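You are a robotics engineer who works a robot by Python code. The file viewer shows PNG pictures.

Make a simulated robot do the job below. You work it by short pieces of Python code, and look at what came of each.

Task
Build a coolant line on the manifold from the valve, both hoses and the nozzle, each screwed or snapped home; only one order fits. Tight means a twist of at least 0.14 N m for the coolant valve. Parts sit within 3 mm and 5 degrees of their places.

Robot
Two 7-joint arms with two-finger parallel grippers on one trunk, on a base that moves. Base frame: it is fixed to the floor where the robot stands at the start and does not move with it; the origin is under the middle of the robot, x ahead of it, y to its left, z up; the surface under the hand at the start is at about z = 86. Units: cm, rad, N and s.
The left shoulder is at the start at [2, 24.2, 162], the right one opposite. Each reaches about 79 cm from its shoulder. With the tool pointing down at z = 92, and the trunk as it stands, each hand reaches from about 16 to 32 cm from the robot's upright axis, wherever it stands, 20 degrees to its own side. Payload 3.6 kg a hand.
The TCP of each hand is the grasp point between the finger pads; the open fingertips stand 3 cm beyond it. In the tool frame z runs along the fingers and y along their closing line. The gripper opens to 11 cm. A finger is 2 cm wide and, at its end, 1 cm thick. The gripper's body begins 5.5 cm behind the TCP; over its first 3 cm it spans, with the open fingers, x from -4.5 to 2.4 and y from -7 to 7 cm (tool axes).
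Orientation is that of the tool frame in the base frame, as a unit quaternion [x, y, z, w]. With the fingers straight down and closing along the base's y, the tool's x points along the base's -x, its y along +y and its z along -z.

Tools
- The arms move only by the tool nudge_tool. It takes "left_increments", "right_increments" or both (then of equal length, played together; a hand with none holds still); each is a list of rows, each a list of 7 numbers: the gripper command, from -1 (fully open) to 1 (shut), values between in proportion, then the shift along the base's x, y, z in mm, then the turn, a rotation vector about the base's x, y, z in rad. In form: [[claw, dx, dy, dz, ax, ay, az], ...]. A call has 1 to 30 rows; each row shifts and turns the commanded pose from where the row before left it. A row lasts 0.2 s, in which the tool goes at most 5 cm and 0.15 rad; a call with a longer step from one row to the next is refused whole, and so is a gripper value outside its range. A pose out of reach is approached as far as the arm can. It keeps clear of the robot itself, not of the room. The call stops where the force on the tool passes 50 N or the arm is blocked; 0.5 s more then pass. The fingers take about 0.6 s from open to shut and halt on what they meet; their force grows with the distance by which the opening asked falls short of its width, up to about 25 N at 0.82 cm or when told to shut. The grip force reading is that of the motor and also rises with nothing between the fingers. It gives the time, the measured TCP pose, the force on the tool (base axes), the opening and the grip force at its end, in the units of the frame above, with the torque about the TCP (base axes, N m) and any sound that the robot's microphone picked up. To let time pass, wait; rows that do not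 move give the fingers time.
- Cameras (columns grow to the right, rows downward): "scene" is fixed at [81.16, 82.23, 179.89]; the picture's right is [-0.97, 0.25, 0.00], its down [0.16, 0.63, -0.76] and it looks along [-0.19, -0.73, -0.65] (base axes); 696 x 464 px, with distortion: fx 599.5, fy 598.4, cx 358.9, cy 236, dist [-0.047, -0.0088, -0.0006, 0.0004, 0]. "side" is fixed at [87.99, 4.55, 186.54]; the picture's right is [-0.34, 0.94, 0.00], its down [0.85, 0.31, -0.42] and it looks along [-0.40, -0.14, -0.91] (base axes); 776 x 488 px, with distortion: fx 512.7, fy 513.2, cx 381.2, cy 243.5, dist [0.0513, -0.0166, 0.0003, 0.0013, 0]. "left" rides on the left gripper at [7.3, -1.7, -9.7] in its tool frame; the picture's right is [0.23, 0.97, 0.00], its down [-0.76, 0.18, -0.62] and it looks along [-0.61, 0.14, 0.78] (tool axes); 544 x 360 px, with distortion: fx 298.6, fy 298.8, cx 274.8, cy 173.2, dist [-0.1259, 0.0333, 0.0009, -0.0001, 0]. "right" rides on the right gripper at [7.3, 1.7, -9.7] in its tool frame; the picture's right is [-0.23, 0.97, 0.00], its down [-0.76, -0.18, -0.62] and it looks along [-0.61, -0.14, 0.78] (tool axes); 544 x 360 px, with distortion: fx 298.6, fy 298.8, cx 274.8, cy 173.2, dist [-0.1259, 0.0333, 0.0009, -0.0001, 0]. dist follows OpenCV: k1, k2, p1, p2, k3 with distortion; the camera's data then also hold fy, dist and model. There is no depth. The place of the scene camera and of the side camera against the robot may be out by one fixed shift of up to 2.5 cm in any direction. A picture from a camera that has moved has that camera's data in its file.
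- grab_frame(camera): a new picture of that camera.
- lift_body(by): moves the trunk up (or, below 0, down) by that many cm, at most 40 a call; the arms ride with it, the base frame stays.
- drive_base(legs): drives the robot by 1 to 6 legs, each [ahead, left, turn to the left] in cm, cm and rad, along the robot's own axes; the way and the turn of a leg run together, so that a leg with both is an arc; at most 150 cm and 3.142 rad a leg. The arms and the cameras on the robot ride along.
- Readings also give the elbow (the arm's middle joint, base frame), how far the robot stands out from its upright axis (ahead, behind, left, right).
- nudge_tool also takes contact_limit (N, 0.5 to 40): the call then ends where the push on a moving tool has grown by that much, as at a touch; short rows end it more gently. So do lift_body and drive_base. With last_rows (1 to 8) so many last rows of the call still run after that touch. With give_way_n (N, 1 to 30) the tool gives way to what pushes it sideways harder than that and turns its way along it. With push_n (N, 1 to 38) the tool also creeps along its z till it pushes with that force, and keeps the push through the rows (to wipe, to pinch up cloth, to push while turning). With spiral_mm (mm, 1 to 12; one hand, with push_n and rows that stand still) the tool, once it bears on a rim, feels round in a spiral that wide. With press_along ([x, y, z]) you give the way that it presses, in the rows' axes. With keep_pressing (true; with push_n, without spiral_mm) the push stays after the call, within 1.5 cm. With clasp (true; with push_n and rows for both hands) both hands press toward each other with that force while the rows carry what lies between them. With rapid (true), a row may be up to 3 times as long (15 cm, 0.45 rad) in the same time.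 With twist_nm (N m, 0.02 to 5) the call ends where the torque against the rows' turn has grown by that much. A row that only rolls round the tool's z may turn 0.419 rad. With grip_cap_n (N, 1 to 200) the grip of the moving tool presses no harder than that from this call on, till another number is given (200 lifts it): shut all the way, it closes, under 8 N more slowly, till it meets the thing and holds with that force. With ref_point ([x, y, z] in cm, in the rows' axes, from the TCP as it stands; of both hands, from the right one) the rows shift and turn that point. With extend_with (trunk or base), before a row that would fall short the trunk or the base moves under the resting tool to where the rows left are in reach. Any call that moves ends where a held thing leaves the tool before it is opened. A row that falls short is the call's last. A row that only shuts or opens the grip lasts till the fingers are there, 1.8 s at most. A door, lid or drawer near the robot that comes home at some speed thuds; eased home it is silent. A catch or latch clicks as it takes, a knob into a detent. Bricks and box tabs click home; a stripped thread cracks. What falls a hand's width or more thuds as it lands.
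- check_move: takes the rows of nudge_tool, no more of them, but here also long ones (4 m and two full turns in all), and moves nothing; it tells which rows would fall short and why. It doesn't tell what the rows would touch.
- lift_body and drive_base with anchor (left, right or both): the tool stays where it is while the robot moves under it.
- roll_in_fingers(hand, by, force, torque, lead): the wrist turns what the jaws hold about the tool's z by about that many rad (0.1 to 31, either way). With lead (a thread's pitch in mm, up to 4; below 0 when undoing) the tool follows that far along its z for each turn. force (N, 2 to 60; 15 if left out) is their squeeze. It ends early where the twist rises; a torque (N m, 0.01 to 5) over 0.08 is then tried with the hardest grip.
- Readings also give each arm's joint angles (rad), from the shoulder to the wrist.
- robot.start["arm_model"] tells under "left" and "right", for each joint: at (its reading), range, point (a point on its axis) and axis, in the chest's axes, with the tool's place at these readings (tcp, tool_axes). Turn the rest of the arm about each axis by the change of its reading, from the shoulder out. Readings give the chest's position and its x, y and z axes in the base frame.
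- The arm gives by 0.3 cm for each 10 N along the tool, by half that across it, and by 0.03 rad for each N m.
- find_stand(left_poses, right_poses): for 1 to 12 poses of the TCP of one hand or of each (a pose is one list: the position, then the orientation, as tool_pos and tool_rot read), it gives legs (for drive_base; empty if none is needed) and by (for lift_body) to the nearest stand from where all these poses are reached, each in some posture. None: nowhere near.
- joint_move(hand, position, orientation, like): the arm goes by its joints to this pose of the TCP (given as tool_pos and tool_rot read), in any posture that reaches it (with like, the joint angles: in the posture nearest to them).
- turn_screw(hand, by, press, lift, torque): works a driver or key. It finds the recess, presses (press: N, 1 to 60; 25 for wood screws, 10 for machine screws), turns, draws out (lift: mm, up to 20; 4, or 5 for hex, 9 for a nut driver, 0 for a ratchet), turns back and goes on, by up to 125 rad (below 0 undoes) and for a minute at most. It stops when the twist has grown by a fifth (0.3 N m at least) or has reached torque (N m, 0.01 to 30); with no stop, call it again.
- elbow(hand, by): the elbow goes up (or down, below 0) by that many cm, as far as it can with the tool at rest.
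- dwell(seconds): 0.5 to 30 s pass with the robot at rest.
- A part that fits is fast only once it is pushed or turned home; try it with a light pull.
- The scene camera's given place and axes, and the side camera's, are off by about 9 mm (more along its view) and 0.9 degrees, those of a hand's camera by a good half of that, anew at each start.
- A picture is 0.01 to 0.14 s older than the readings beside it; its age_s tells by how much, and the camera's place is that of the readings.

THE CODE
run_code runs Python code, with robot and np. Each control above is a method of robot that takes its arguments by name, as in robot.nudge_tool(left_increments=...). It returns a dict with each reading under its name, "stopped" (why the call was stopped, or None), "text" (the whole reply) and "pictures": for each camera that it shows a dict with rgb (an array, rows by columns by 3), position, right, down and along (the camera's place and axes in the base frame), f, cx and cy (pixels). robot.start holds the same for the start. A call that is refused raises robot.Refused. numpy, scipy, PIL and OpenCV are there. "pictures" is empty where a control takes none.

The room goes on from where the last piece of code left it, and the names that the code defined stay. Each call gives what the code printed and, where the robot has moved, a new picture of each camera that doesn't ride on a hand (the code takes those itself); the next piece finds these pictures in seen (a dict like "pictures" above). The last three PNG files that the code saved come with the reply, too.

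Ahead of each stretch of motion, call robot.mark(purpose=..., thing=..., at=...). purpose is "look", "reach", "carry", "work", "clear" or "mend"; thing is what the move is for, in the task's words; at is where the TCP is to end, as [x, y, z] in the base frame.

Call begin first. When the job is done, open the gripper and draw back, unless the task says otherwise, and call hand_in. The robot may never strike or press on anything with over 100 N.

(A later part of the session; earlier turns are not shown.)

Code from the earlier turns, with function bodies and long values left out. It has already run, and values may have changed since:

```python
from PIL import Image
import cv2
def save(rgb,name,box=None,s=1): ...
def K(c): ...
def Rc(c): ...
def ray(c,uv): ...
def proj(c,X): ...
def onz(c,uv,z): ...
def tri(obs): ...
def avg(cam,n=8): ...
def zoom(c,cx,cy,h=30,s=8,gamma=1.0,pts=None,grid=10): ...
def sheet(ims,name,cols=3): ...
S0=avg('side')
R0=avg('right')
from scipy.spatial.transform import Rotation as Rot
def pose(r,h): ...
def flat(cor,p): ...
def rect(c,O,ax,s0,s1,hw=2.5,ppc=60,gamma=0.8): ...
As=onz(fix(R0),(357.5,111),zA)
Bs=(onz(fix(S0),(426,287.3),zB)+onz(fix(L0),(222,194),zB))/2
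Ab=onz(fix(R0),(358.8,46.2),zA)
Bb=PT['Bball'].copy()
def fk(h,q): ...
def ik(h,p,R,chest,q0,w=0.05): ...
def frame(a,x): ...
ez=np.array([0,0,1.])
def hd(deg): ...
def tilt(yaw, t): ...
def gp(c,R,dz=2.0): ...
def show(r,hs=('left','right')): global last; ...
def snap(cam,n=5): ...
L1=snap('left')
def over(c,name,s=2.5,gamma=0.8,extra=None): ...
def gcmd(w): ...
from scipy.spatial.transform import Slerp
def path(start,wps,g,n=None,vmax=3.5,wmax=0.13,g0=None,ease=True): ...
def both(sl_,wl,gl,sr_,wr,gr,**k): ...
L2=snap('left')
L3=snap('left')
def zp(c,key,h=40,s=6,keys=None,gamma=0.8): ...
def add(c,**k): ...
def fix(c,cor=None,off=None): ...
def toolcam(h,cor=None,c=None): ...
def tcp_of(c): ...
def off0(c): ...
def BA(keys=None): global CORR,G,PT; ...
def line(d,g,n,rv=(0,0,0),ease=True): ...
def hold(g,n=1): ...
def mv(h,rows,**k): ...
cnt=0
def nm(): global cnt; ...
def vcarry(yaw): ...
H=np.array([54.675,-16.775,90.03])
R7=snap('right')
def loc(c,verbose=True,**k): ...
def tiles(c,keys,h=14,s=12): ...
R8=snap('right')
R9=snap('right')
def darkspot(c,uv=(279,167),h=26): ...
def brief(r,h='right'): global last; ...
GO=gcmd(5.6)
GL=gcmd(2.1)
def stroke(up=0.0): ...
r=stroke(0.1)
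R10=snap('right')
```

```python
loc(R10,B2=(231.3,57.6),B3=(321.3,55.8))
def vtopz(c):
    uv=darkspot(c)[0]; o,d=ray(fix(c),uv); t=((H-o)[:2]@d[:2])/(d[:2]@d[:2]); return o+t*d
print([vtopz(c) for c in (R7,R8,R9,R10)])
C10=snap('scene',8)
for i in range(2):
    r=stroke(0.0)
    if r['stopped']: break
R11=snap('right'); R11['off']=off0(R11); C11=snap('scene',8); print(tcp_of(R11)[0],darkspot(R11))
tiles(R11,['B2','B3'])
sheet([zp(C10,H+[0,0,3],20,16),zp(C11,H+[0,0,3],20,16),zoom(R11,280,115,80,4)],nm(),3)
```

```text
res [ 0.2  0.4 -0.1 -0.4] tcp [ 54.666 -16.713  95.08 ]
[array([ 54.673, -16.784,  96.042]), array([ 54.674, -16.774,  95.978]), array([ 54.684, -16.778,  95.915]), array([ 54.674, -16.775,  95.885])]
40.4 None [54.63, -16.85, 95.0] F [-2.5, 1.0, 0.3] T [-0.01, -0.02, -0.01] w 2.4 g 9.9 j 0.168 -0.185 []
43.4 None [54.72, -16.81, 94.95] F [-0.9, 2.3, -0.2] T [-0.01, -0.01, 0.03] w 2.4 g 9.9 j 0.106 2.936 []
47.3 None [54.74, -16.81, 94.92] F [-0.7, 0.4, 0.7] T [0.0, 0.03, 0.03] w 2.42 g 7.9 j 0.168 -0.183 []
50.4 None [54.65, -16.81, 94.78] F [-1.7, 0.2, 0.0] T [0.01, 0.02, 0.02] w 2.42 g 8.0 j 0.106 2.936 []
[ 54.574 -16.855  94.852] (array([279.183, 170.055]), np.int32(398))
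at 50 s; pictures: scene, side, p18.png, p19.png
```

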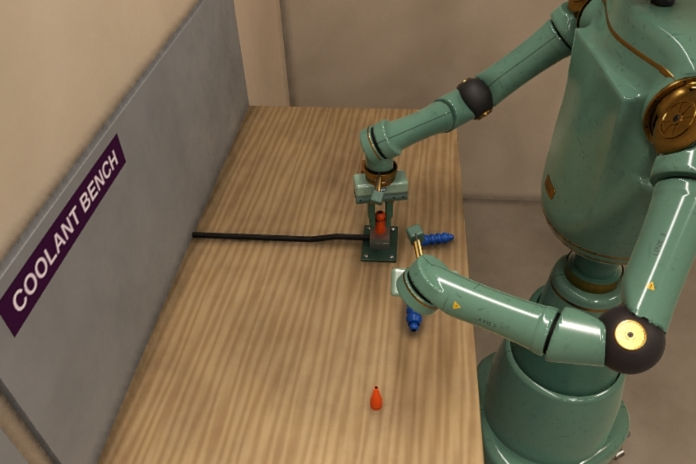

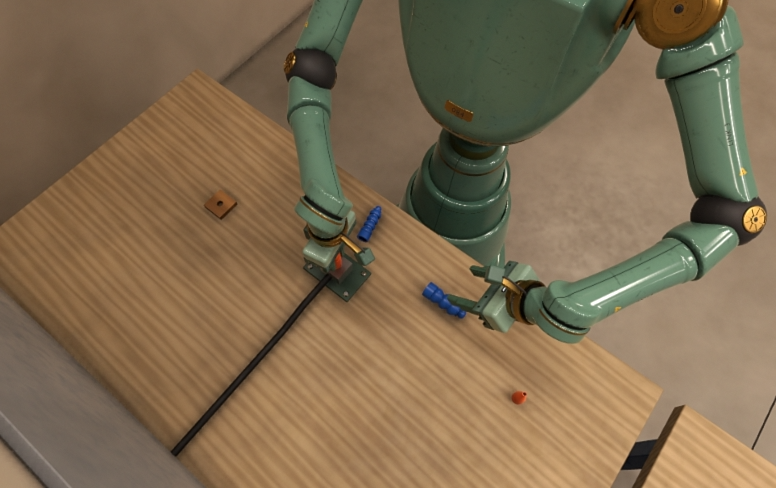

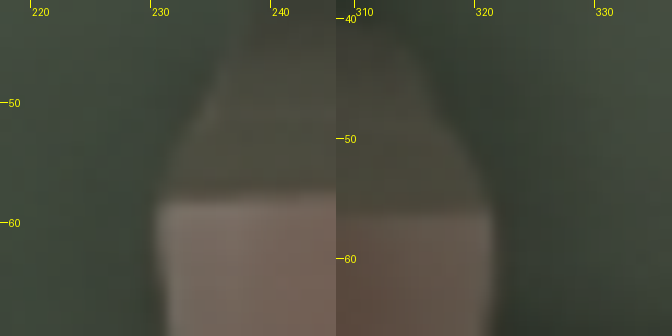

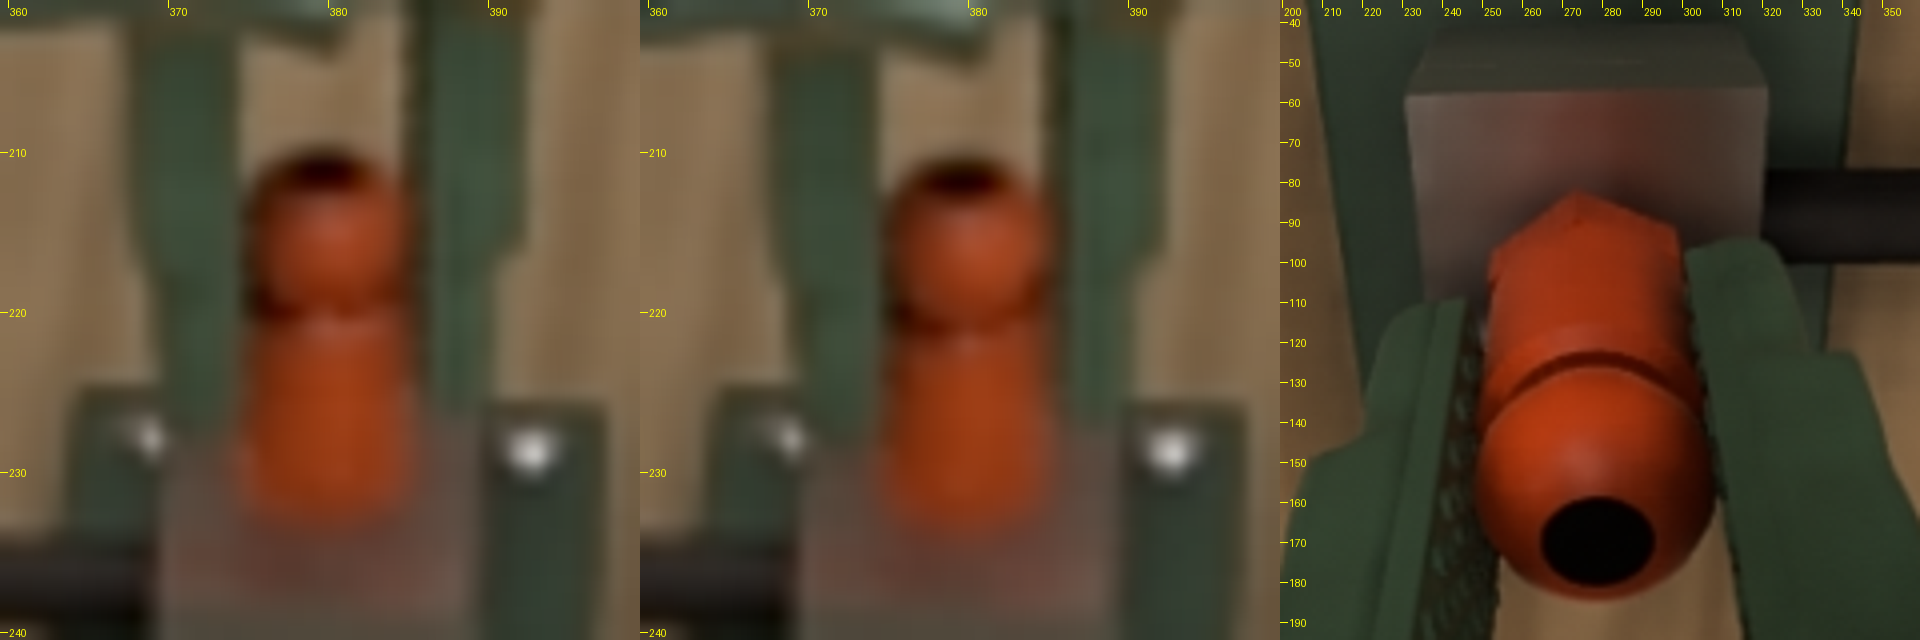

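```python
for i in range(4):
    r=stroke(0.0)
    if r['stopped'] or r['right_wrist_torque'][2]>0.08: break
R12=snap('right'); R12['off']=off0(R12); C12=snap('scene',8); print(tcp_of(R12)[0],darkspot(R12))
print(r['text'][-400:])
sheet([zp(C11,H+[0,0,3],20,16),zp(C12,H+[0,0,3],20,16),zoom(R12,280,115,80,4)],nm(),3)
```

```text
54.6 None [54.73, -16.73, 94.75] F [-1.7, 1.6, 0.3] T [-0.04, -0.01, 0.03] w 2.42 g 7.8 j 0.171 -0.18 []
57.6 None [54.58, -16.8, 94.65] F [-1.0, 1.6, -0.7] T [0.0, -0.03, 0.03] w 2.42 g 7.2 j 0.106 2.936 []
61.1 None [54.58, -16.8, 94.64] F [0.3, 1.8, 1.4] T [-0.01, -0.02, -0.01] w 2.37 g 7.2 j 0.171 -0.19 []
64.0 None [54.65, -16.86, 94.66] F [-2.5, -0.8, 1.0] T [-0.01, -0.05, 0.02] w 2.37 g 7.4 j 0.106 2.927 []
67.6 None [54.71, -16.75, 94.75] F [-0.8, -0.3, 2.1] T [0.02, 0.0, 0.02] w 2.37 g 7.4 j 0.171 -0.188 []
70.6 None [54.61, -16.71, 94.54] F [-1.4, 3.4, -0.3] T [0.05, 0.02, -0.01] w 2.37 g 7.3 j 0.105 2.932 []
74.1 None [54.62, -16.7, 94.5] F [-1.5, -0.1, 1.5] T [-0.05, 0.02, 0.01] w 2.37 g 7.8 j 0.168 -0.194 []
75.8 stopped in row 7 (right hand): the torque grew by the amount asked; the commanded pose is now the measured one [54.64, -16.82, 94.51] F [-0.9, 0.1, 1.2] T [0.01, -0.02, -0.03] w 2.37 g 10.6 j 0.157 0.916 []
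[ 54.652 -16.775  94.566] (array([279.474, 171.775]), np.int32(426))
 of: [2.094, -3.84]
trunk travel left (down, up): [-45.3, 31.0]
robot x, y, heading: [9.19, 0.97, -0.245]
stands out: [53.8, 32.6, 54.0, 34.3]
chest position: [10.73, 0.29, 133.85]
chest axes: [[0.9688, -0.2435, -0.0457], [0.2438, 0.9698, -0.0002], [0.0444, -0.011, 0.999]]
stops so far: 1
stopped in row 7 (right hand): the torque grew by the amount asked; the commanded pose is now the measured one
at 76 s; pictures: scene, side, p20.png
```

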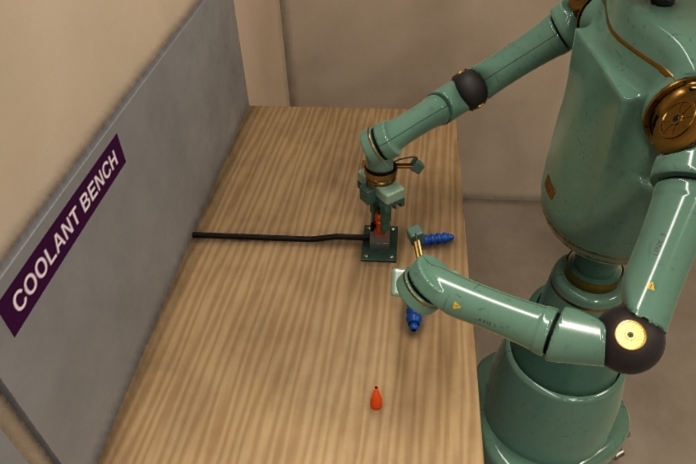

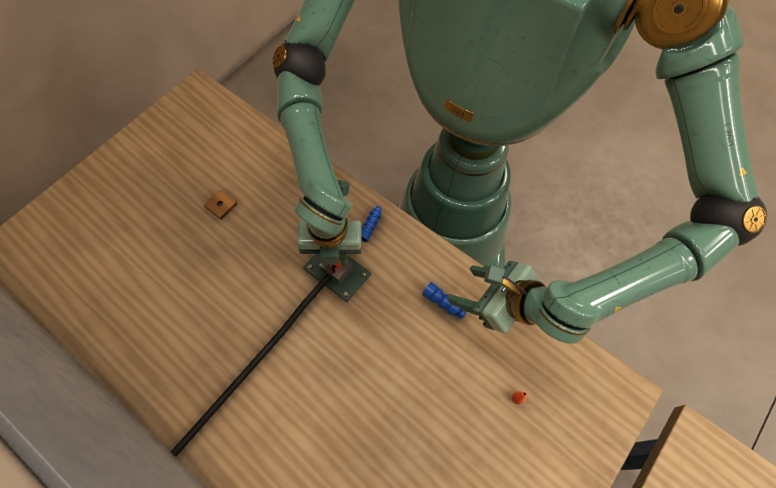

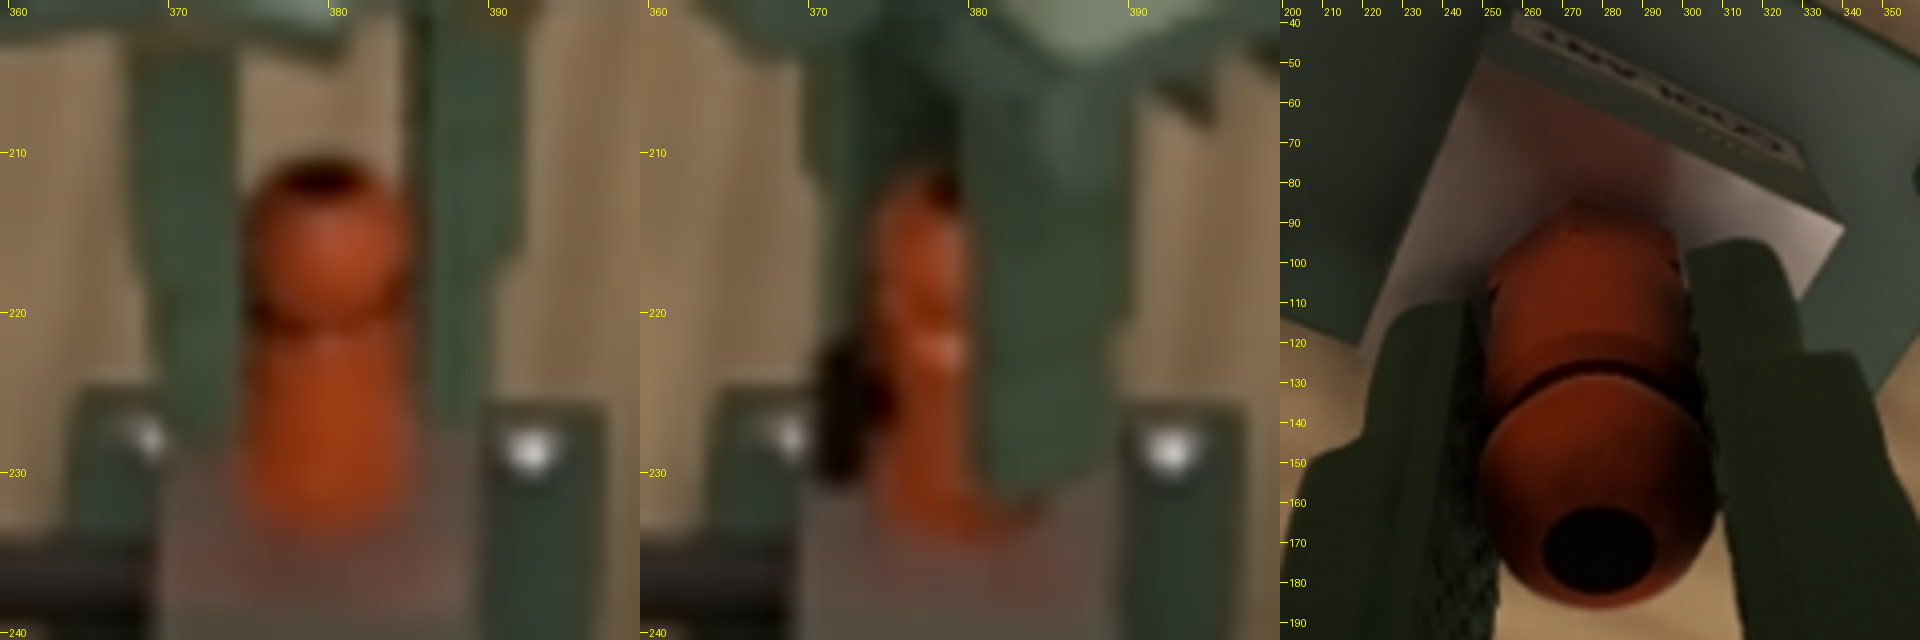

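```python
def yaw(r,h='right'):
    x=Rot.from_quat(r[h+'_tool_rot']).apply([-1,0,0]); return np.arctan2(x[1],x[0])
GM=gcmd(1.8)
print(yaw(last))
r=brief(robot.nudge_tool(right_increments=hold(GM,1)+line([0,0,0],GM,12,(0,0,-0.15),ease=False),twist_nm=0.17)); print(yaw(r))
R13=snap('right'); zoom(R13,280,115,80,4).save(nm())
```

```text
0.3437798907619479
78.6 stopped in row 8 (right hand): the torque grew by the amount asked; the commanded pose is now the measured one [54.64, -16.81, 94.5] F [-2.7, -0.3, 1.2] T [-0.01, 0.01, -0.08] w 2.41 g 14.7 j 0.155 0.981 []
0.2789841103063021
at 79 s; pictures: scene, side, p21.png
```

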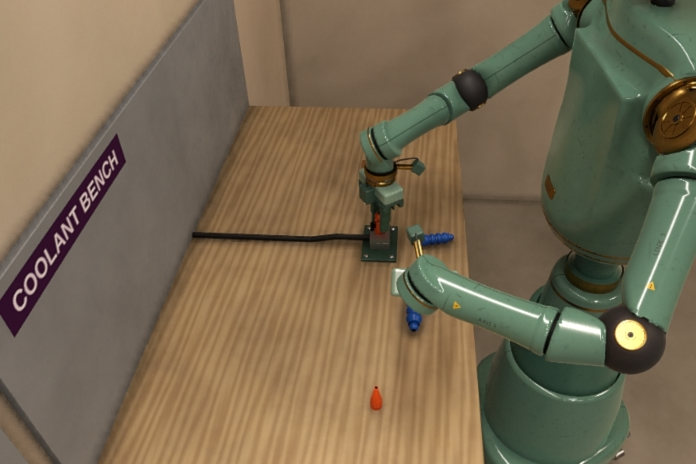

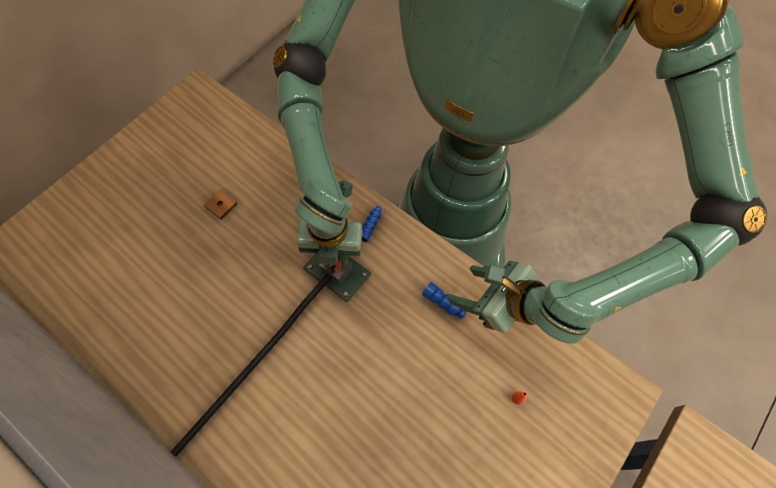

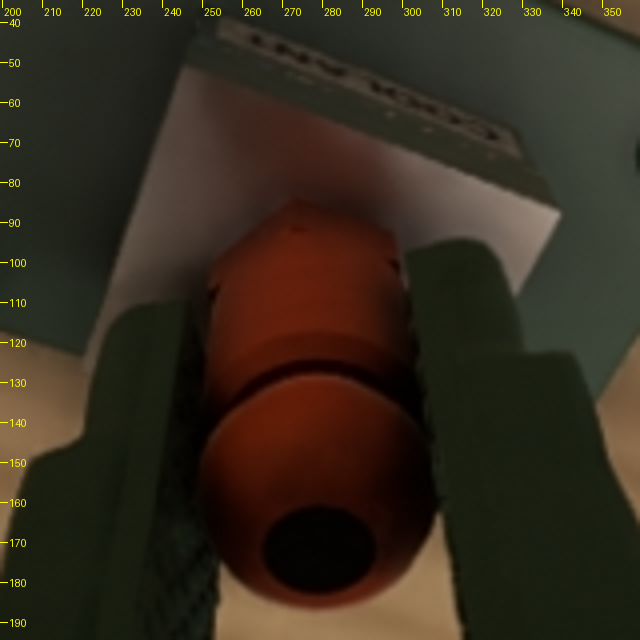

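```python
for i in range(5):
    t0=last['right_wrist_torque'][2]
    r=brief(robot.nudge_tool(right_increments=line([0,0,0],GM,2,(0,0,-0.024),ease=False),twist_nm=float(max(0.1,0.26-t0)))); print(yaw(r))
    if r['stopped'] or r['right_wrist_torque'][2]>=0.19: break
R14=snap('right'); zoom(R14,280,115,80,4).save(nm())
```

```text
79.3 None [54.64, -16.81, 94.5] F [0.6, -0.1, 1.7] T [-0.01, 0.02, 0.17] w 2.41 g 14.8 j 0.157 0.997 []
0.26484331981613324
79.9 None [54.64, -16.81, 94.5] F [-0.9, -0.5, 1.2] T [-0.02, 0.03, 0.18] w 2.41 g 14.0 j 0.155 1.016 []
0.24449452909589822
80.4 None [54.64, -16.81, 94.5] F [-1.2, 0.0, 0.6] T [0.01, 0.0, 0.18] w 2.41 g 14.4 j 0.155 1.038 []
0.2204330015194374
80.9 None [54.65, -16.8, 94.5] F [-1.8, 0.4, 1.0] T [-0.02, 0.02, 0.25] w 2.41 g 14.8 j 0.154 1.059 []
0.19834139286030206
at 81 s; pictures: scene, side, p22.png
```

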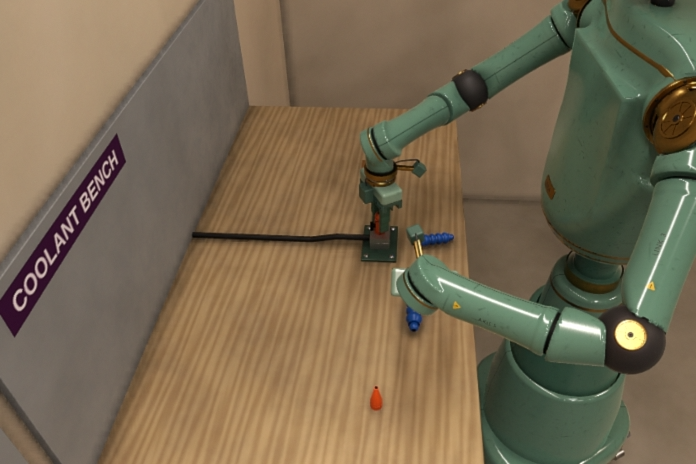

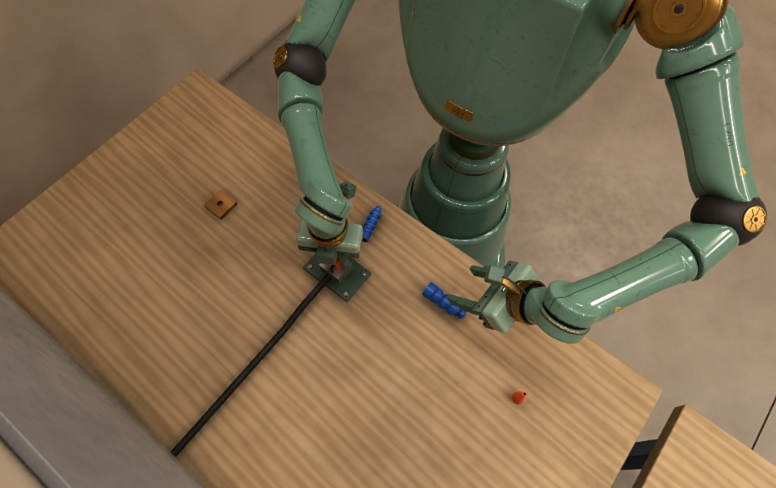

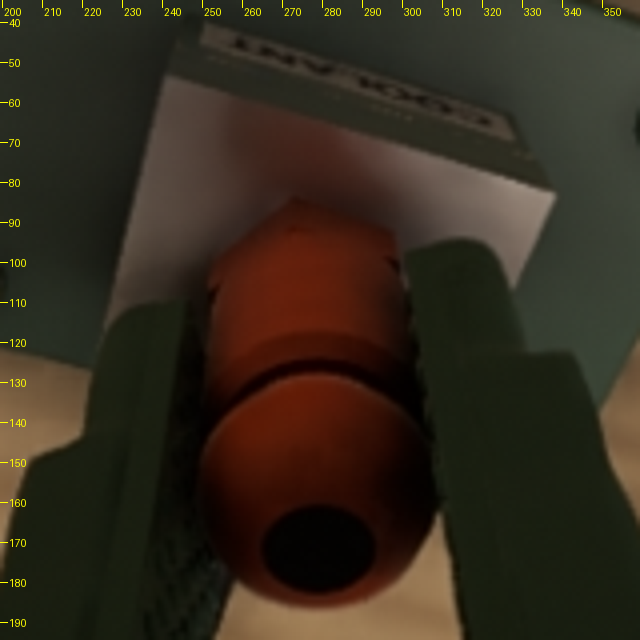

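```python
def bluemask(c):
    a=c['rgb']; return (a[...,2]-a[...,0])/(a.sum(-1)+20)
def edges(c,O,ax,ss,hw=2.3,thr=0.03,m=None):
    c2=fix(c); ax=np.array(ax,float)/np.linalg.norm(ax); m=(bluemask(c) if m is None else m).astype(np.float32); out=[]
    tt=np.arange(-hw,hw,0.01)
    for s in ss:
        X=O+ax*s; n=np.cross(ax,X-c2['position']); n/=np.linalg.norm(n)
        uv=proj(c2,X+tt[:,None]*n).astype(np.float32); v=cv2.remap(m,uv[None,:,0],uv[None,:,1],cv2.INTER_LINEAR)[0]
        i=np.where(v>thr)[0]
        if len(i): out.append((s,(tt[i[0]]+tt[i[-1]])/2,tt[i[-1]]-tt[i[0]]))
    return np.array(out),n
def refine(c,S,B,smax=7):
    for k in range(2):
        d=(B-S)/np.linalg.norm(B-S); e,n=edges(c,S,d,np.arange(0.6,smax,0.1)); a,b=np.polyfit(e[:,0],e[:,1],1)
        nh=np.cross(ez,d); f=1/(nh@n); L=np.linalg.norm(B-S); S=S+nh*f*b; B=B+nh*f*(b+a*L)
    return S,B
Bs[2]=Bb[2]=87.62; As[2]=Ab[2]=87.35
for c in (L2,L3,S0):
    S_,B_=refine(c,Bs,Bb); d=B_-S_; print('B',S_,B_,np.degrees(np.arctan2(d[1],d[0])))
for c in (R0,L1,S0):
    S_,B_=refine(c,As,Ab); d=B_-S_; print('A',S_,B_,np.degrees(np.arctan2(d[1],d[0])))
Bs,Bb=refine(L3,Bs,Bb); dB=(Bb-Bs)/np.linalg.norm(Bb-Bs)
As,Ab=refine(R0,As,Ab); dA=(Ab-As)/np.linalg.norm(Ab-As)
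print(edges(L3,Bs,dB,np.arange(0.25,9.5,0.25))[0][:,[0,2]].T)
sheet([rect(L3,Bs,dB,-1,11),rect(L2,Bs,dB,-1,11),rect(R0,As,dA,-1,11),rect(L2,As,dA,-1,11),rect(R7,Bs,dB,-3,9),rect(R9,As,dA,-2,10)],nm(),6)
```

```text
B [52.344  1.812 87.62 ] [55.06   9.917 87.62 ] 71.47242574344376
B [52.37   1.804 87.62 ] [55.085  9.908 87.62 ] 71.47545794248612
B [52.35  1.81 87.62] [55.07   9.913 87.62 ] 71.4473111280104
A [ 46.42  -14.239  87.35 ] [ 38.415 -13.51   87.35 ] 174.79836184346166
A [ 46.418 -14.257  87.35 ] [ 38.411 -13.555  87.35 ] 174.9860533899099
A [ 46.42  -14.235  87.35 ] [ 38.413 -13.528  87.35 ] 174.95713333784687
[[0.25 0.5  0.75 1.   1.25 1.5  1.75 2.   2.25 2.5  2.75 3.   3.25 3.5  3.75 4.   4.25 4.5  4.75 5.   5.25 5.5  5.75 6.   6.25 6.5  6.75 7.   7.25 7.5  7.75
  8.   8.25 8.5  8.75 9.   9.25]
 [3.19 3.2  3.21 3.23 3.23 3.21 3.15 3.08 3.18 3.21 3.14 2.91 2.63 2.37 2.5  2.91 3.14 3.18 3.14 2.94 2.66 2.39 2.38 2.84 3.11 3.19 3.15 2.97 2.69 2.39 2.24
  1.78 1.6  1.79 1.83 1.72 1.36]]
at 81 s; pictures: p23.png
```

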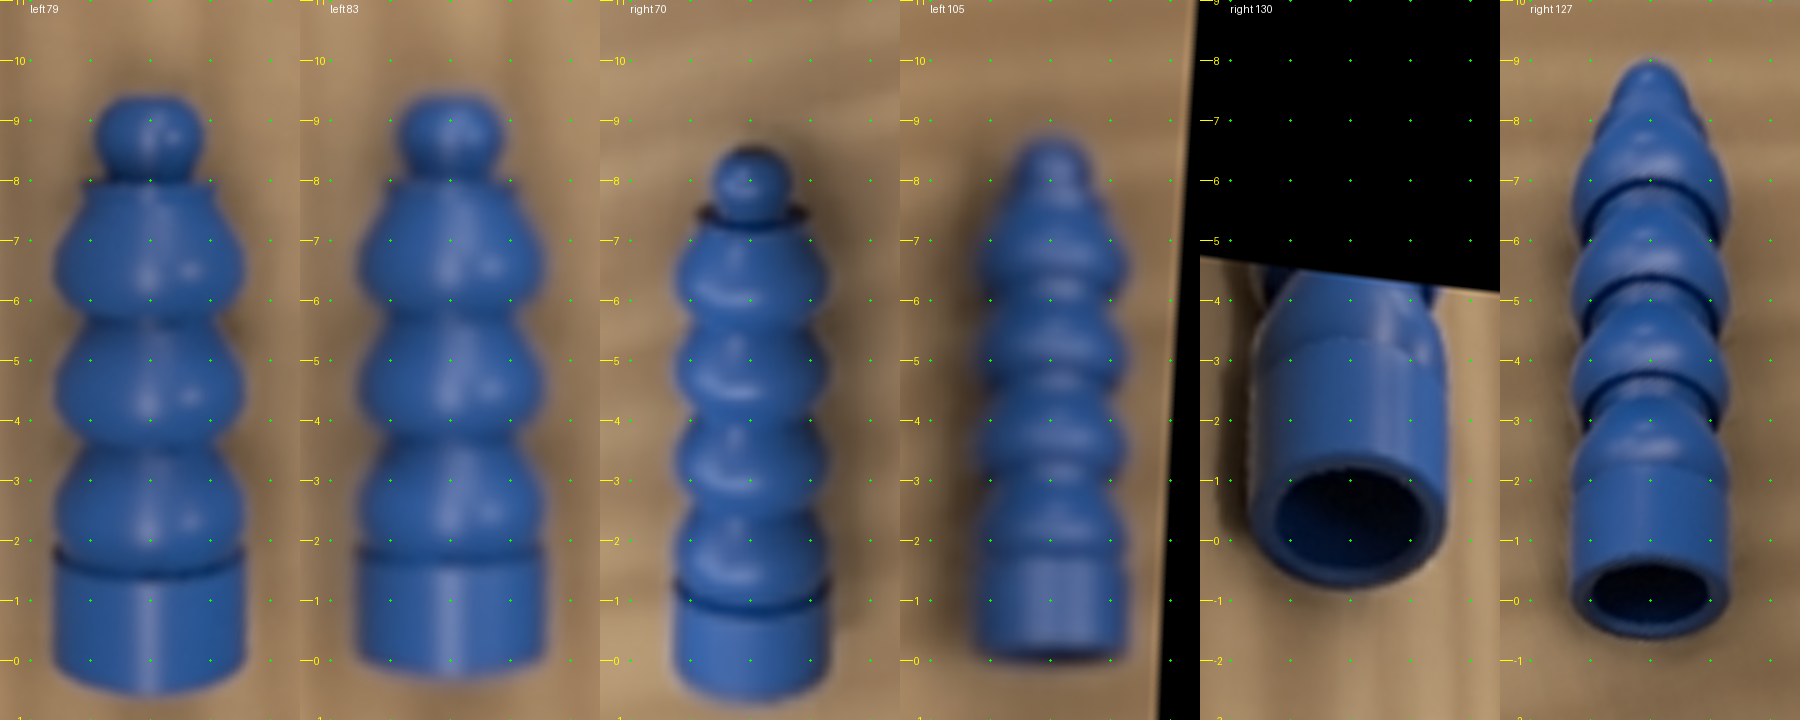

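```python
yA=174.9;yB=71.47;dA=hd(yA);dB=hd(yB)
As=np.array([46.42,-14.245,87.35])
RBg=tilt(yB,-40);RAg=tilt(yA,-32)
pBg=gp(Bs+dB*3.42,RBg,2.13)[0]; pAg=gp(As+dA*2.66,RAg,2.42)[0]; print(pBg,pAg)
for p_,R_ in ((pBg,RBg),(pAg,RAg)): print('lowest',(p_+R_.apply([-1,0,3]))[2],(p_+R_.apply([-4.5,0,-5.5]))[2])
pr,Rr=pose(last,'right'); y0=np.degrees(yaw(last))
g5=gcmd(5.2)
up=hold(g5,2)+line([0,0,4.2],g5,3,ease=False)
p1=pr+[0,0,4.2]; pe=pAg+[-0.5,0,4.5]
def mix(f): return tilt(y0+(yA-y0)*f,0)
def rA(f): return Rot.from_rotvec((RAg*tilt(yA,0).inv()).as_rotvec()*f)*mix(f)
wr=[(p1+(pe-p1)*[.25,.25,0]+[0,0,2.2],rA(.25)),(p1+(pe-p1)*[.65,.65,0]+[0,0,0.5],rA(.6)),(pe,RAg)]
rr=path((p1,Rr),wr,g5,n=23)
rl=hold(gcmd(6),13)+path(tcp_of(L3),[(pBg+[0,0,4]+dB*1.0,RBg)],gcmd(6),n=10)
print(np.abs(np.array(rr)[:,1:4]).max(),np.linalg.norm(np.array(rr)[:,4:],axis=1).max())
print(robot.check_move(right_increments=up+rr,left_increments=hold(gcmd(6),5)+rl)['text'])
```

```text
[53.892  6.345 89.252] [ 42.493 -13.895  89.402]
lowest 86.31075372479995 90.57237485740839
lowest 86.32821283999606 91.68190423250945
7.784593070062584 0.1369922445335946
every row is in reach
at 81 s; pictures: scene, side
```

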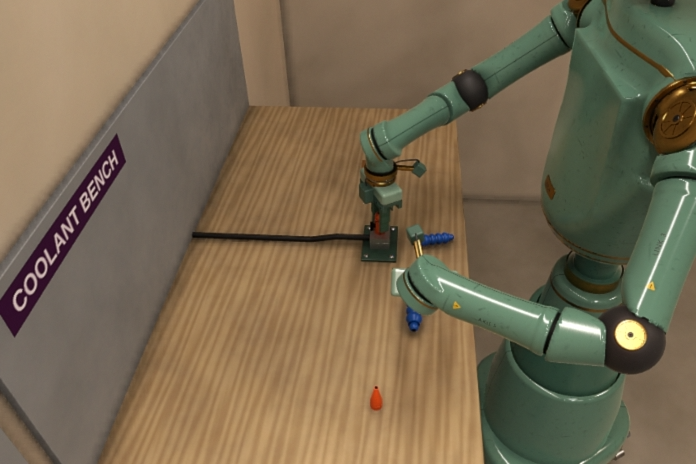

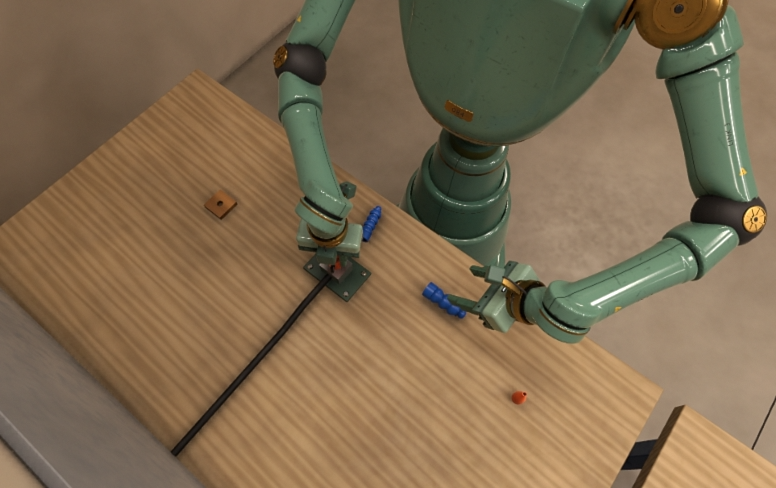

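```python
fl=lambda v:[float(x) for x in v]
robot.mark(purpose='clear',thing='coolant valve',at=fl(p1))
r=brief(robot.nudge_tool(right_increments=up))
robot.mark(purpose='reach',thing='both hoses',at=fl(pBg))
r=show(robot.nudge_tool(right_increments=rr,left_increments=rl))
def hs(h):
    c=snap(h); c['off']=off0(c); return c
R15=hs('right');L15=hs('left');S15=snap('side',8);C15=snap('scene',8)
print(tcp_of(R15)[0],tcp_of(L15)[0])
sheet([rect(L15,Bs,dB,-1,11),rect(R15,As,dA,-1,11),zp(S15,H+[0,0,3],20,12),zp(C15,H+[0,0,3],20,12)],nm(),4)
```

```text
82.6 None [54.68, -16.83, 98.89] F [-0.7, 0.1, 0.3] T [-0.01, 0.02, -0.02] w 5.22 g 0.0 j 0.178 1.196 []
t 87.8 stopped None
  left [54.21, 7.3, 92.94] [-0.549, 0.762, -0.202, -0.278] F [-0.1, 0.2, 0.6] T [0.0, -0.02, 0.02] w 6.0 g 0.1 q [0.564, 0.696, -0.831, 1.508, 1.902, -1.381, 2.265] el [36.73, 37.84, 112.85]
  right [41.91, -13.91, 93.9] [0.96, -0.045, 0.276, 0.01] F [1.0, 0.2, 0.4] T [0.0, -0.02, -0.01] w 5.22 g 0.0 q [0.883, 0.499, -1.676, 2.053, 0.759, -1.737, -1.079] el [24.17, -40.54, 114.2]
   left joints allow a turn about the tool's z of [5.411, -0.698]
   right joints allow a turn about the tool's z of [3.84, -2.618]
   stops so far 1
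  chest [10.73, 0.27, 133.86] [9.19, 0.97, -0.245]
[ 41.867 -13.879  93.945] [54.255  7.2   92.941]
at 88 s; pictures: scene, side, p24.png
```

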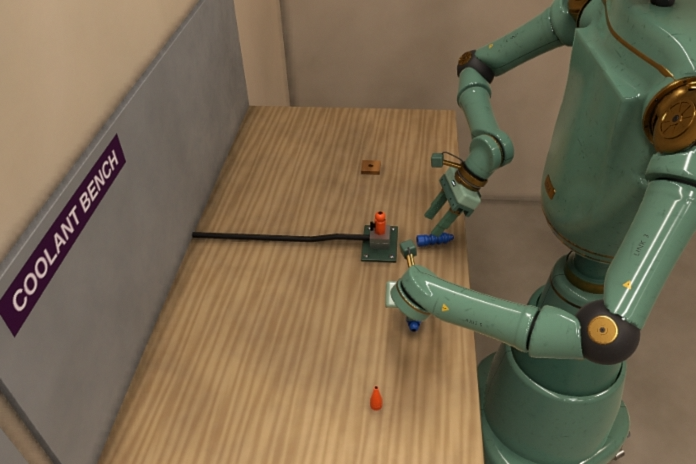

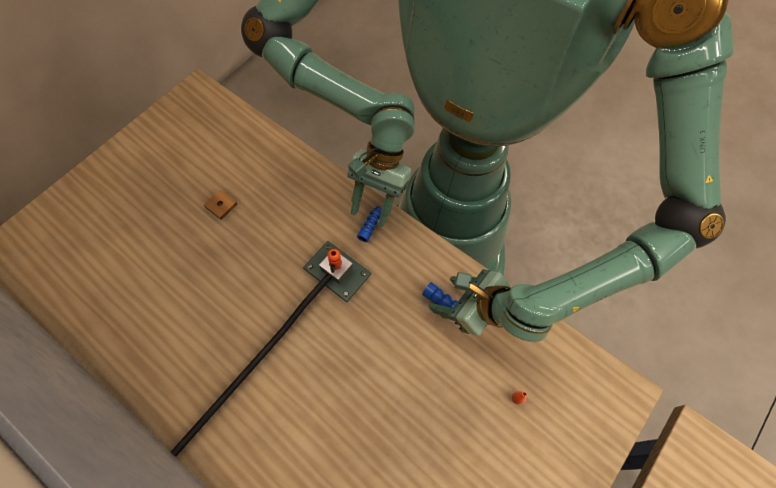

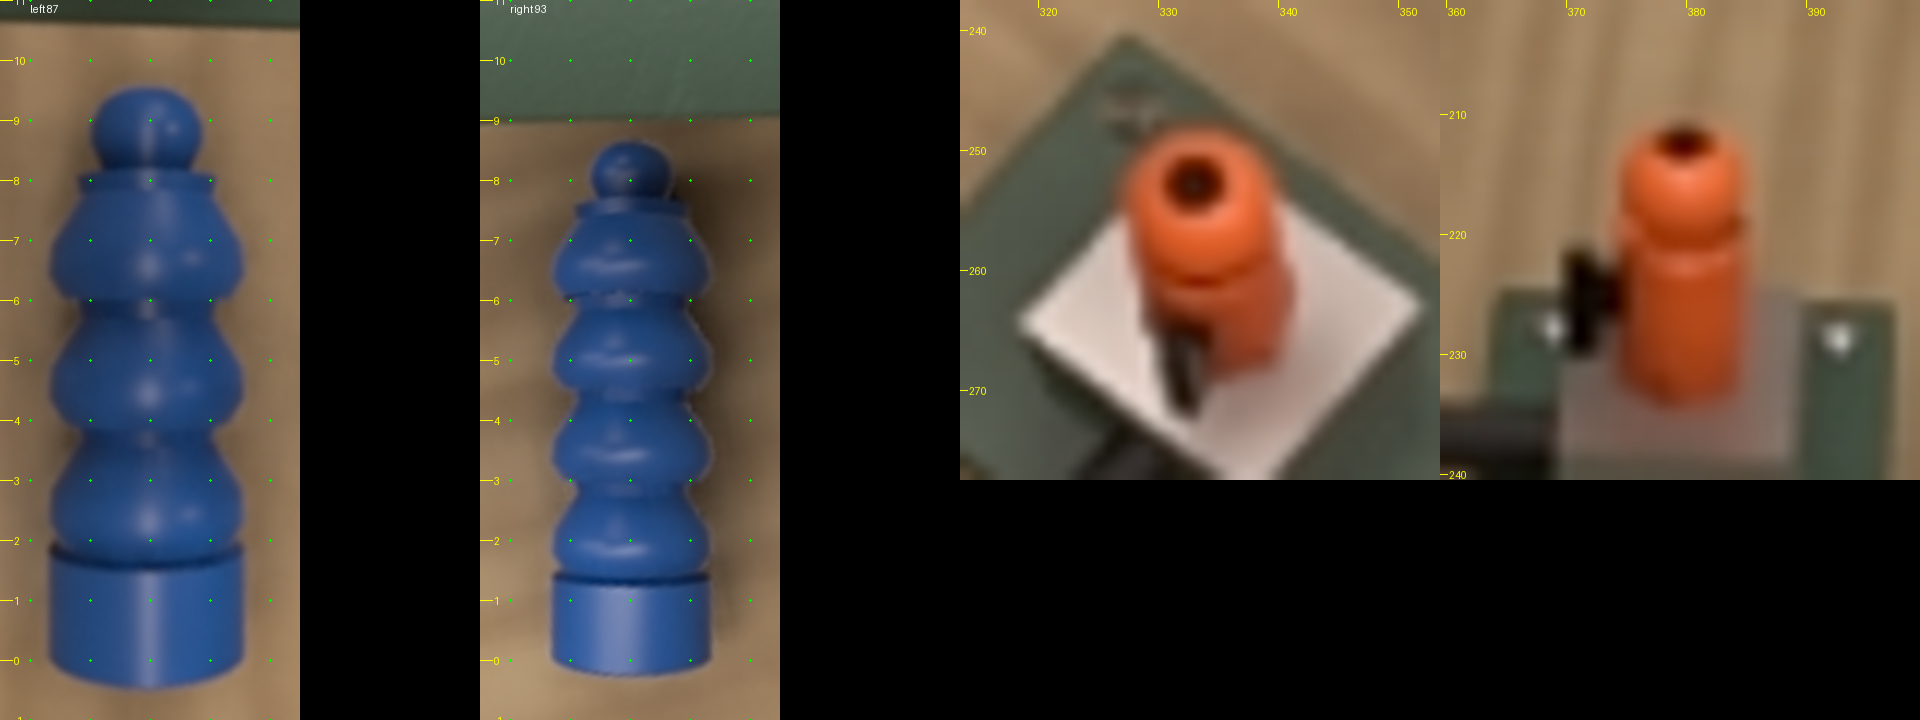

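```python
Bs2,Bb2=refine(L15,Bs,Bs+dB*8.6); As2,Ab2=refine(R15,As,As+dA*8); print(Bs2-Bs,Bb2-Bs2-dB*8.6,As2-As,Ab2-As2-dA*8)
print(tri([(fix(S15),(333,252.7)),(fix(C15),(379.8,212.5))]))
pBg=gp(Bs2+dB*3.5,RBg,2.13)[0]; pAg=gp(As2+dA*2.68,RAg,2.42)[0]
a=path(tcp_of(L15),[(pBg,RBg)],gcmd(5.2),n=7); b=path(tcp_of(R15),[(pAg,RAg)],gcmd(4.6),n=7)
r=show(robot.nudge_tool(left_increments=a,right_increments=b,contact_limit=7))
L16=hs('left');R16=hs('right');print(tcp_of(L16)[0]-pBg,tcp_of(R16)[0]-pAg)
sheet([rect(L16,Bs2,dB,-1,11),rect(R16,As2,dA,-1,11)],nm(),4)
```

```text
[ 0.05  -0.017  0.   ] [-0.005  0.002  0.   ] [-0.001 -0.011  0.   ] [0.002 0.017 0.   ]
(array([ 54.641, -16.754,  95.531]), [array([ 0. , -0.1]), array([-0.1,  0. ])])
t 90.1 stopped None
  left [53.97, 6.53, 89.35] [-0.551, 0.762, -0.196, -0.278] F [-0.1, 0.1, 0.7] T [-0.02, 0.02, 0.03] w 5.21 g 0.2 q [0.543, 0.627, -0.845, 1.393, 1.862, -1.346, 2.183] el [36.42, 35.99, 111.65]
  right [42.57, -14.02, 89.35] [0.96, -0.044, 0.275, 0.014] F [-0.2, 0.7, 0.3] T [0.01, 0.01, 0.0] w 4.6 g 0.1 q [0.846, 0.461, -1.724, 1.895, 0.642, -1.587, -1.121] el [24.14, -39.29, 113.17]
   left joints allow a turn about the tool's z of [5.236, -0.873]
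   right joints allow a turn about the tool's z of [3.84, -2.618]
   stops so far 1
  chest [10.74, 0.28, 133.86] [9.19, 0.97, -0.245]
[0.021 0.207 0.093] [ 0.052 -0.079 -0.098]
at 90 s; pictures: scene, side, p25.png
```

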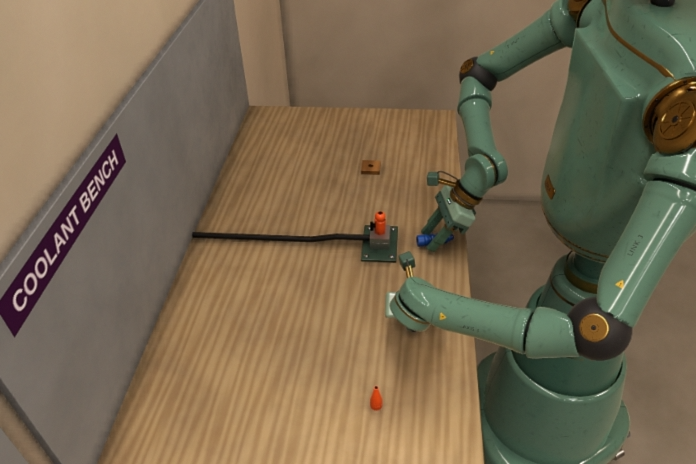

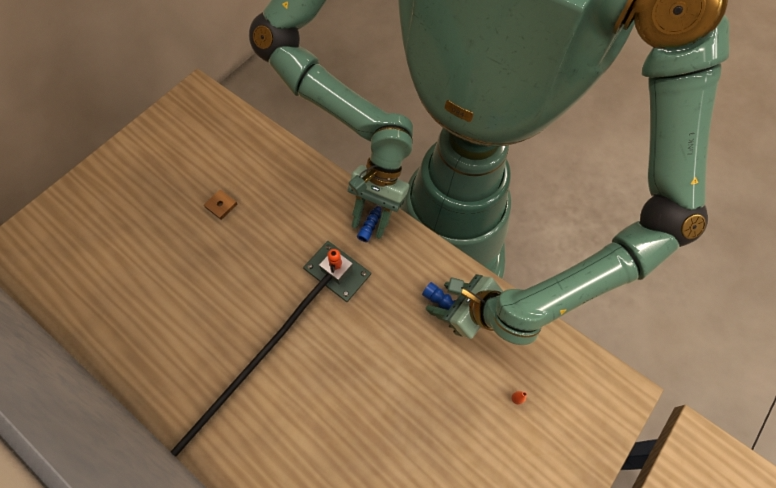

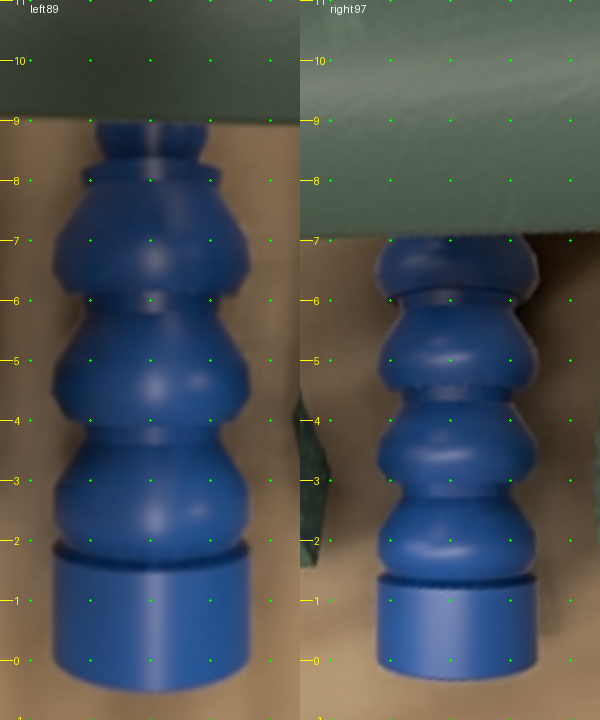

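```python
r=show(robot.nudge_tool(left_increments=line(-0.13*dB,gcmd(4.0),1)+hold(gcmd(3.0),1)+hold(1,1),right_increments=hold(gcmd(3.4),1)+hold(gcmd(2.4),1)+hold(1,1)))
L17=hs('left');R17=hs('right');print(tcp_of(L17)[0]-pBg,tcp_of(R17)[0]-pAg)
sheet([rect(L17,Bs2,dB,-1,11),rect(R17,As2,dA,-1,11),zoom(L17,272,150,150,2),zoom(R17,272,150,150,2)],nm(),4)
im=Image.open('p%d.png'%cnt); im.resize((im.width*4//5,im.height*4//5)).save('p%d.png'%cnt)
```

```text
t 91.6 stopped None
  left [53.92, 6.43, 89.46] [-0.547, 0.765, -0.196, -0.278] F [-0.1, 0.3, 0.7] T [0.01, 0.01, -0.01] w 3.07 g 24.5 q [0.543, 0.627, -0.846, 1.395, 1.862, -1.347, 2.176] el [36.42, 35.99, 111.65]
  right [42.57, -14.01, 89.39] [0.96, -0.044, 0.275, 0.014] F [-0.7, -0.5, 0.9] T [-0.02, -0.01, -0.03] w 2.49 g 24.7 q [0.846, 0.461, -1.723, 1.897, 0.644, -1.588, -1.122] el [24.01, -39.59, 113.26]
   left_mean force [-0.13, -0.27, 0.24]
   right_mean force [-0.19, 0.06, 1.29]
   left joints allow a turn about the tool's z of [5.236, -0.873]
   right joints allow a turn about the tool's z of [3.84, -2.618]
   stops so far 1
  chest [10.73, 0.28, 133.86] [9.19, 0.97, -0.245]
[-0.073  0.022  0.12 ] [ 0.048 -0.065 -0.051]
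at 92 s; pictures: scene, side, p26.png
```

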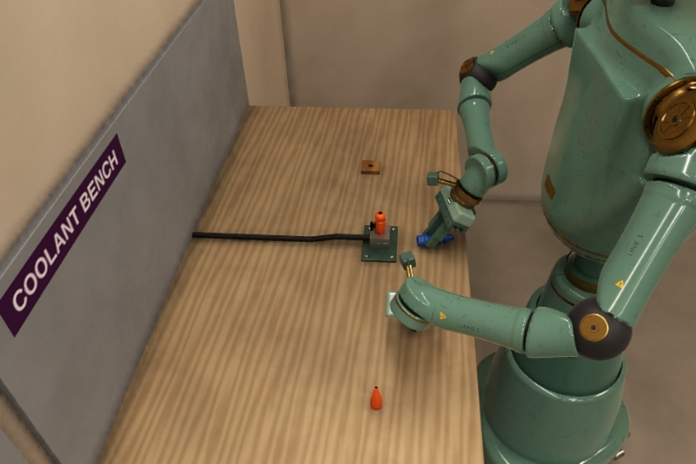

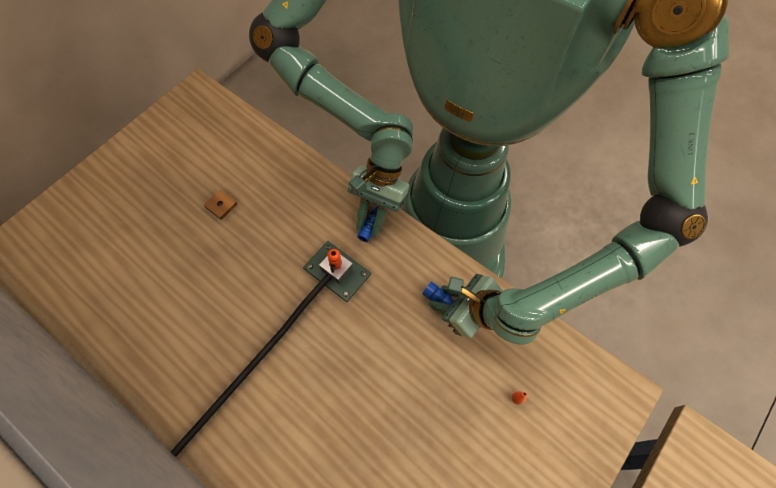

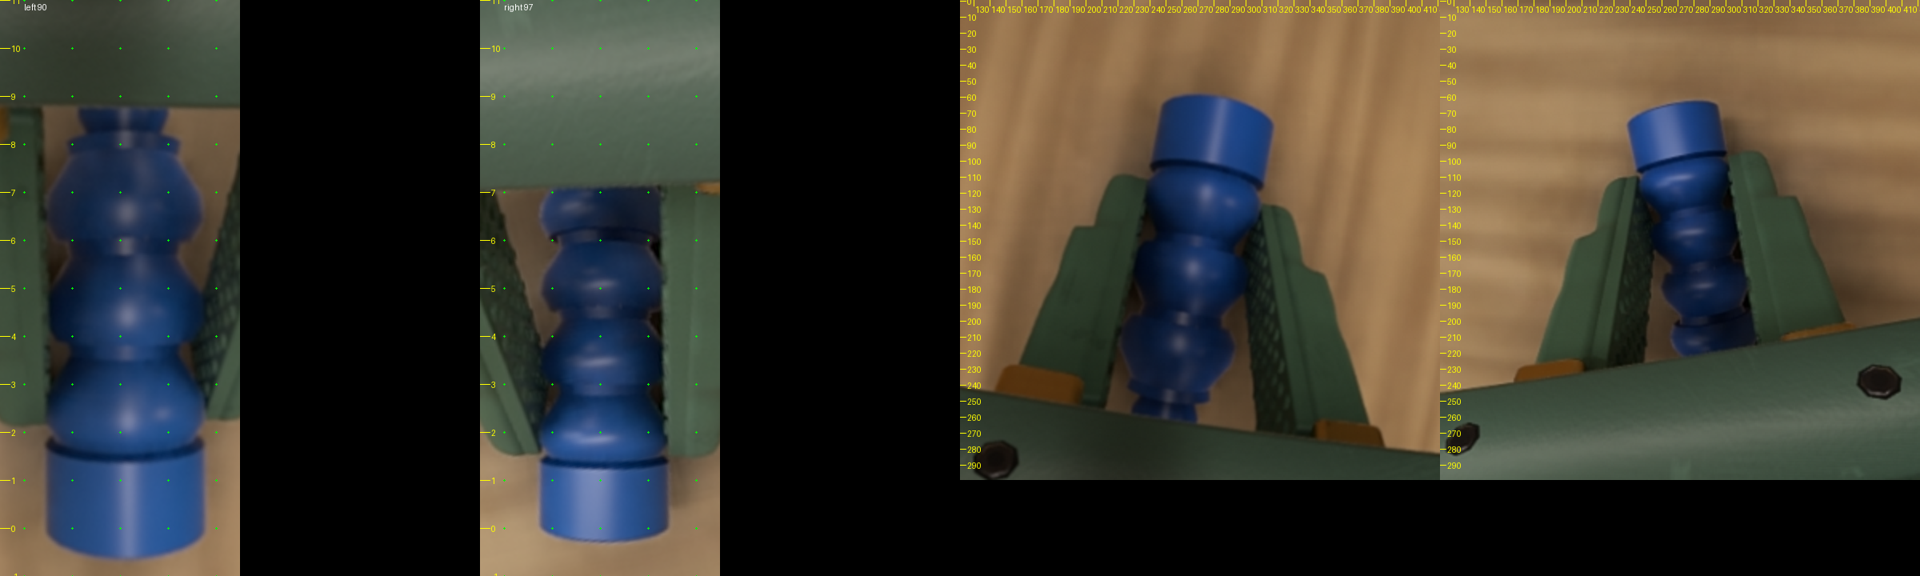

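```python
def inhand(c,S,d):
    p,R=tcp_of(c); s=R.inv().apply(S-p); a=R.inv().apply(d); print(s,a); s[1]=0;a[1]=0; return s,a/np.linalg.norm(a)
sB,aB=inhand(L17,Bs2-0.05*dB+[0,0,0.08],dB); sA,aA=inhand(R17,As2,dA)
tB=np.degrees(np.arctan2(-aB[0],-aB[2])); tA=np.degrees(np.arctan2(-aA[0],-aA[2])); print(tB,tA)
RBp=tilt(-48,tB); RAp=tilt(15,tA); print(RBp.apply(aB),RAp.apply(aA))
VT=np.array([54.67,-16.775,95.45])
pBh=VT+[0,0,1.8]-RBp.apply(sB); print(pBh)
pl,Rl=tcp_of(L17); pr,Rr=tcp_of(R17)
def sl(R0_,R1_,f): return Slerp([0,1],Rot.concatenate([R0_,R1_]))(f)
pAw=np.array([48,-36,109.])
a=line([0,0,3],1,3,ease=False)+path((pl+[0,0,3],Rl),[(pl+[0,-2.5,10],sl(Rl,RBp,.2)),([53.7,-6,104.5],sl(Rl,RBp,.65)),(pBh,RBp)],1,n=25)
b=line([0,0,3],1,3,ease=False)+path((pr+[0,0,3],Rr),[(pr+[0.5,-6,10],sl(Rr,RAp,.2)),([45.5,-31,106],sl(Rr,RAp,.6)),(pAw,RAp)],1,n=25)
for x in (a,b): print(np.linalg.norm(np.array(x)[:,1:4],axis=1).max(),np.linalg.norm(np.array(x)[:,4:],axis=1).max(),np.array(x)[:,4:].sum(0))
print(robot.check_move(left_increments=a,right_increments=b)['text'])
```

```text
[ 2.714 -0.132  4.427] [-0.769  0.01  -0.639]
[ 2.262 -0.088  3.763] [-0.849  0.005 -0.528]
50.28824240809679 58.12138759026292
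[ 0. -0.  1.] [-0. -0.  1.]
[ 53.551 -15.533 102.166]
18.057618414827967 0.10386546795391674 [ 0.358 -1.789 -1.574]
21.200438719403188 0.12472417049360891 [ 2.055  0.169 -2.03 ]
every row is in reach
at 92 s; pictures: scene, side
```

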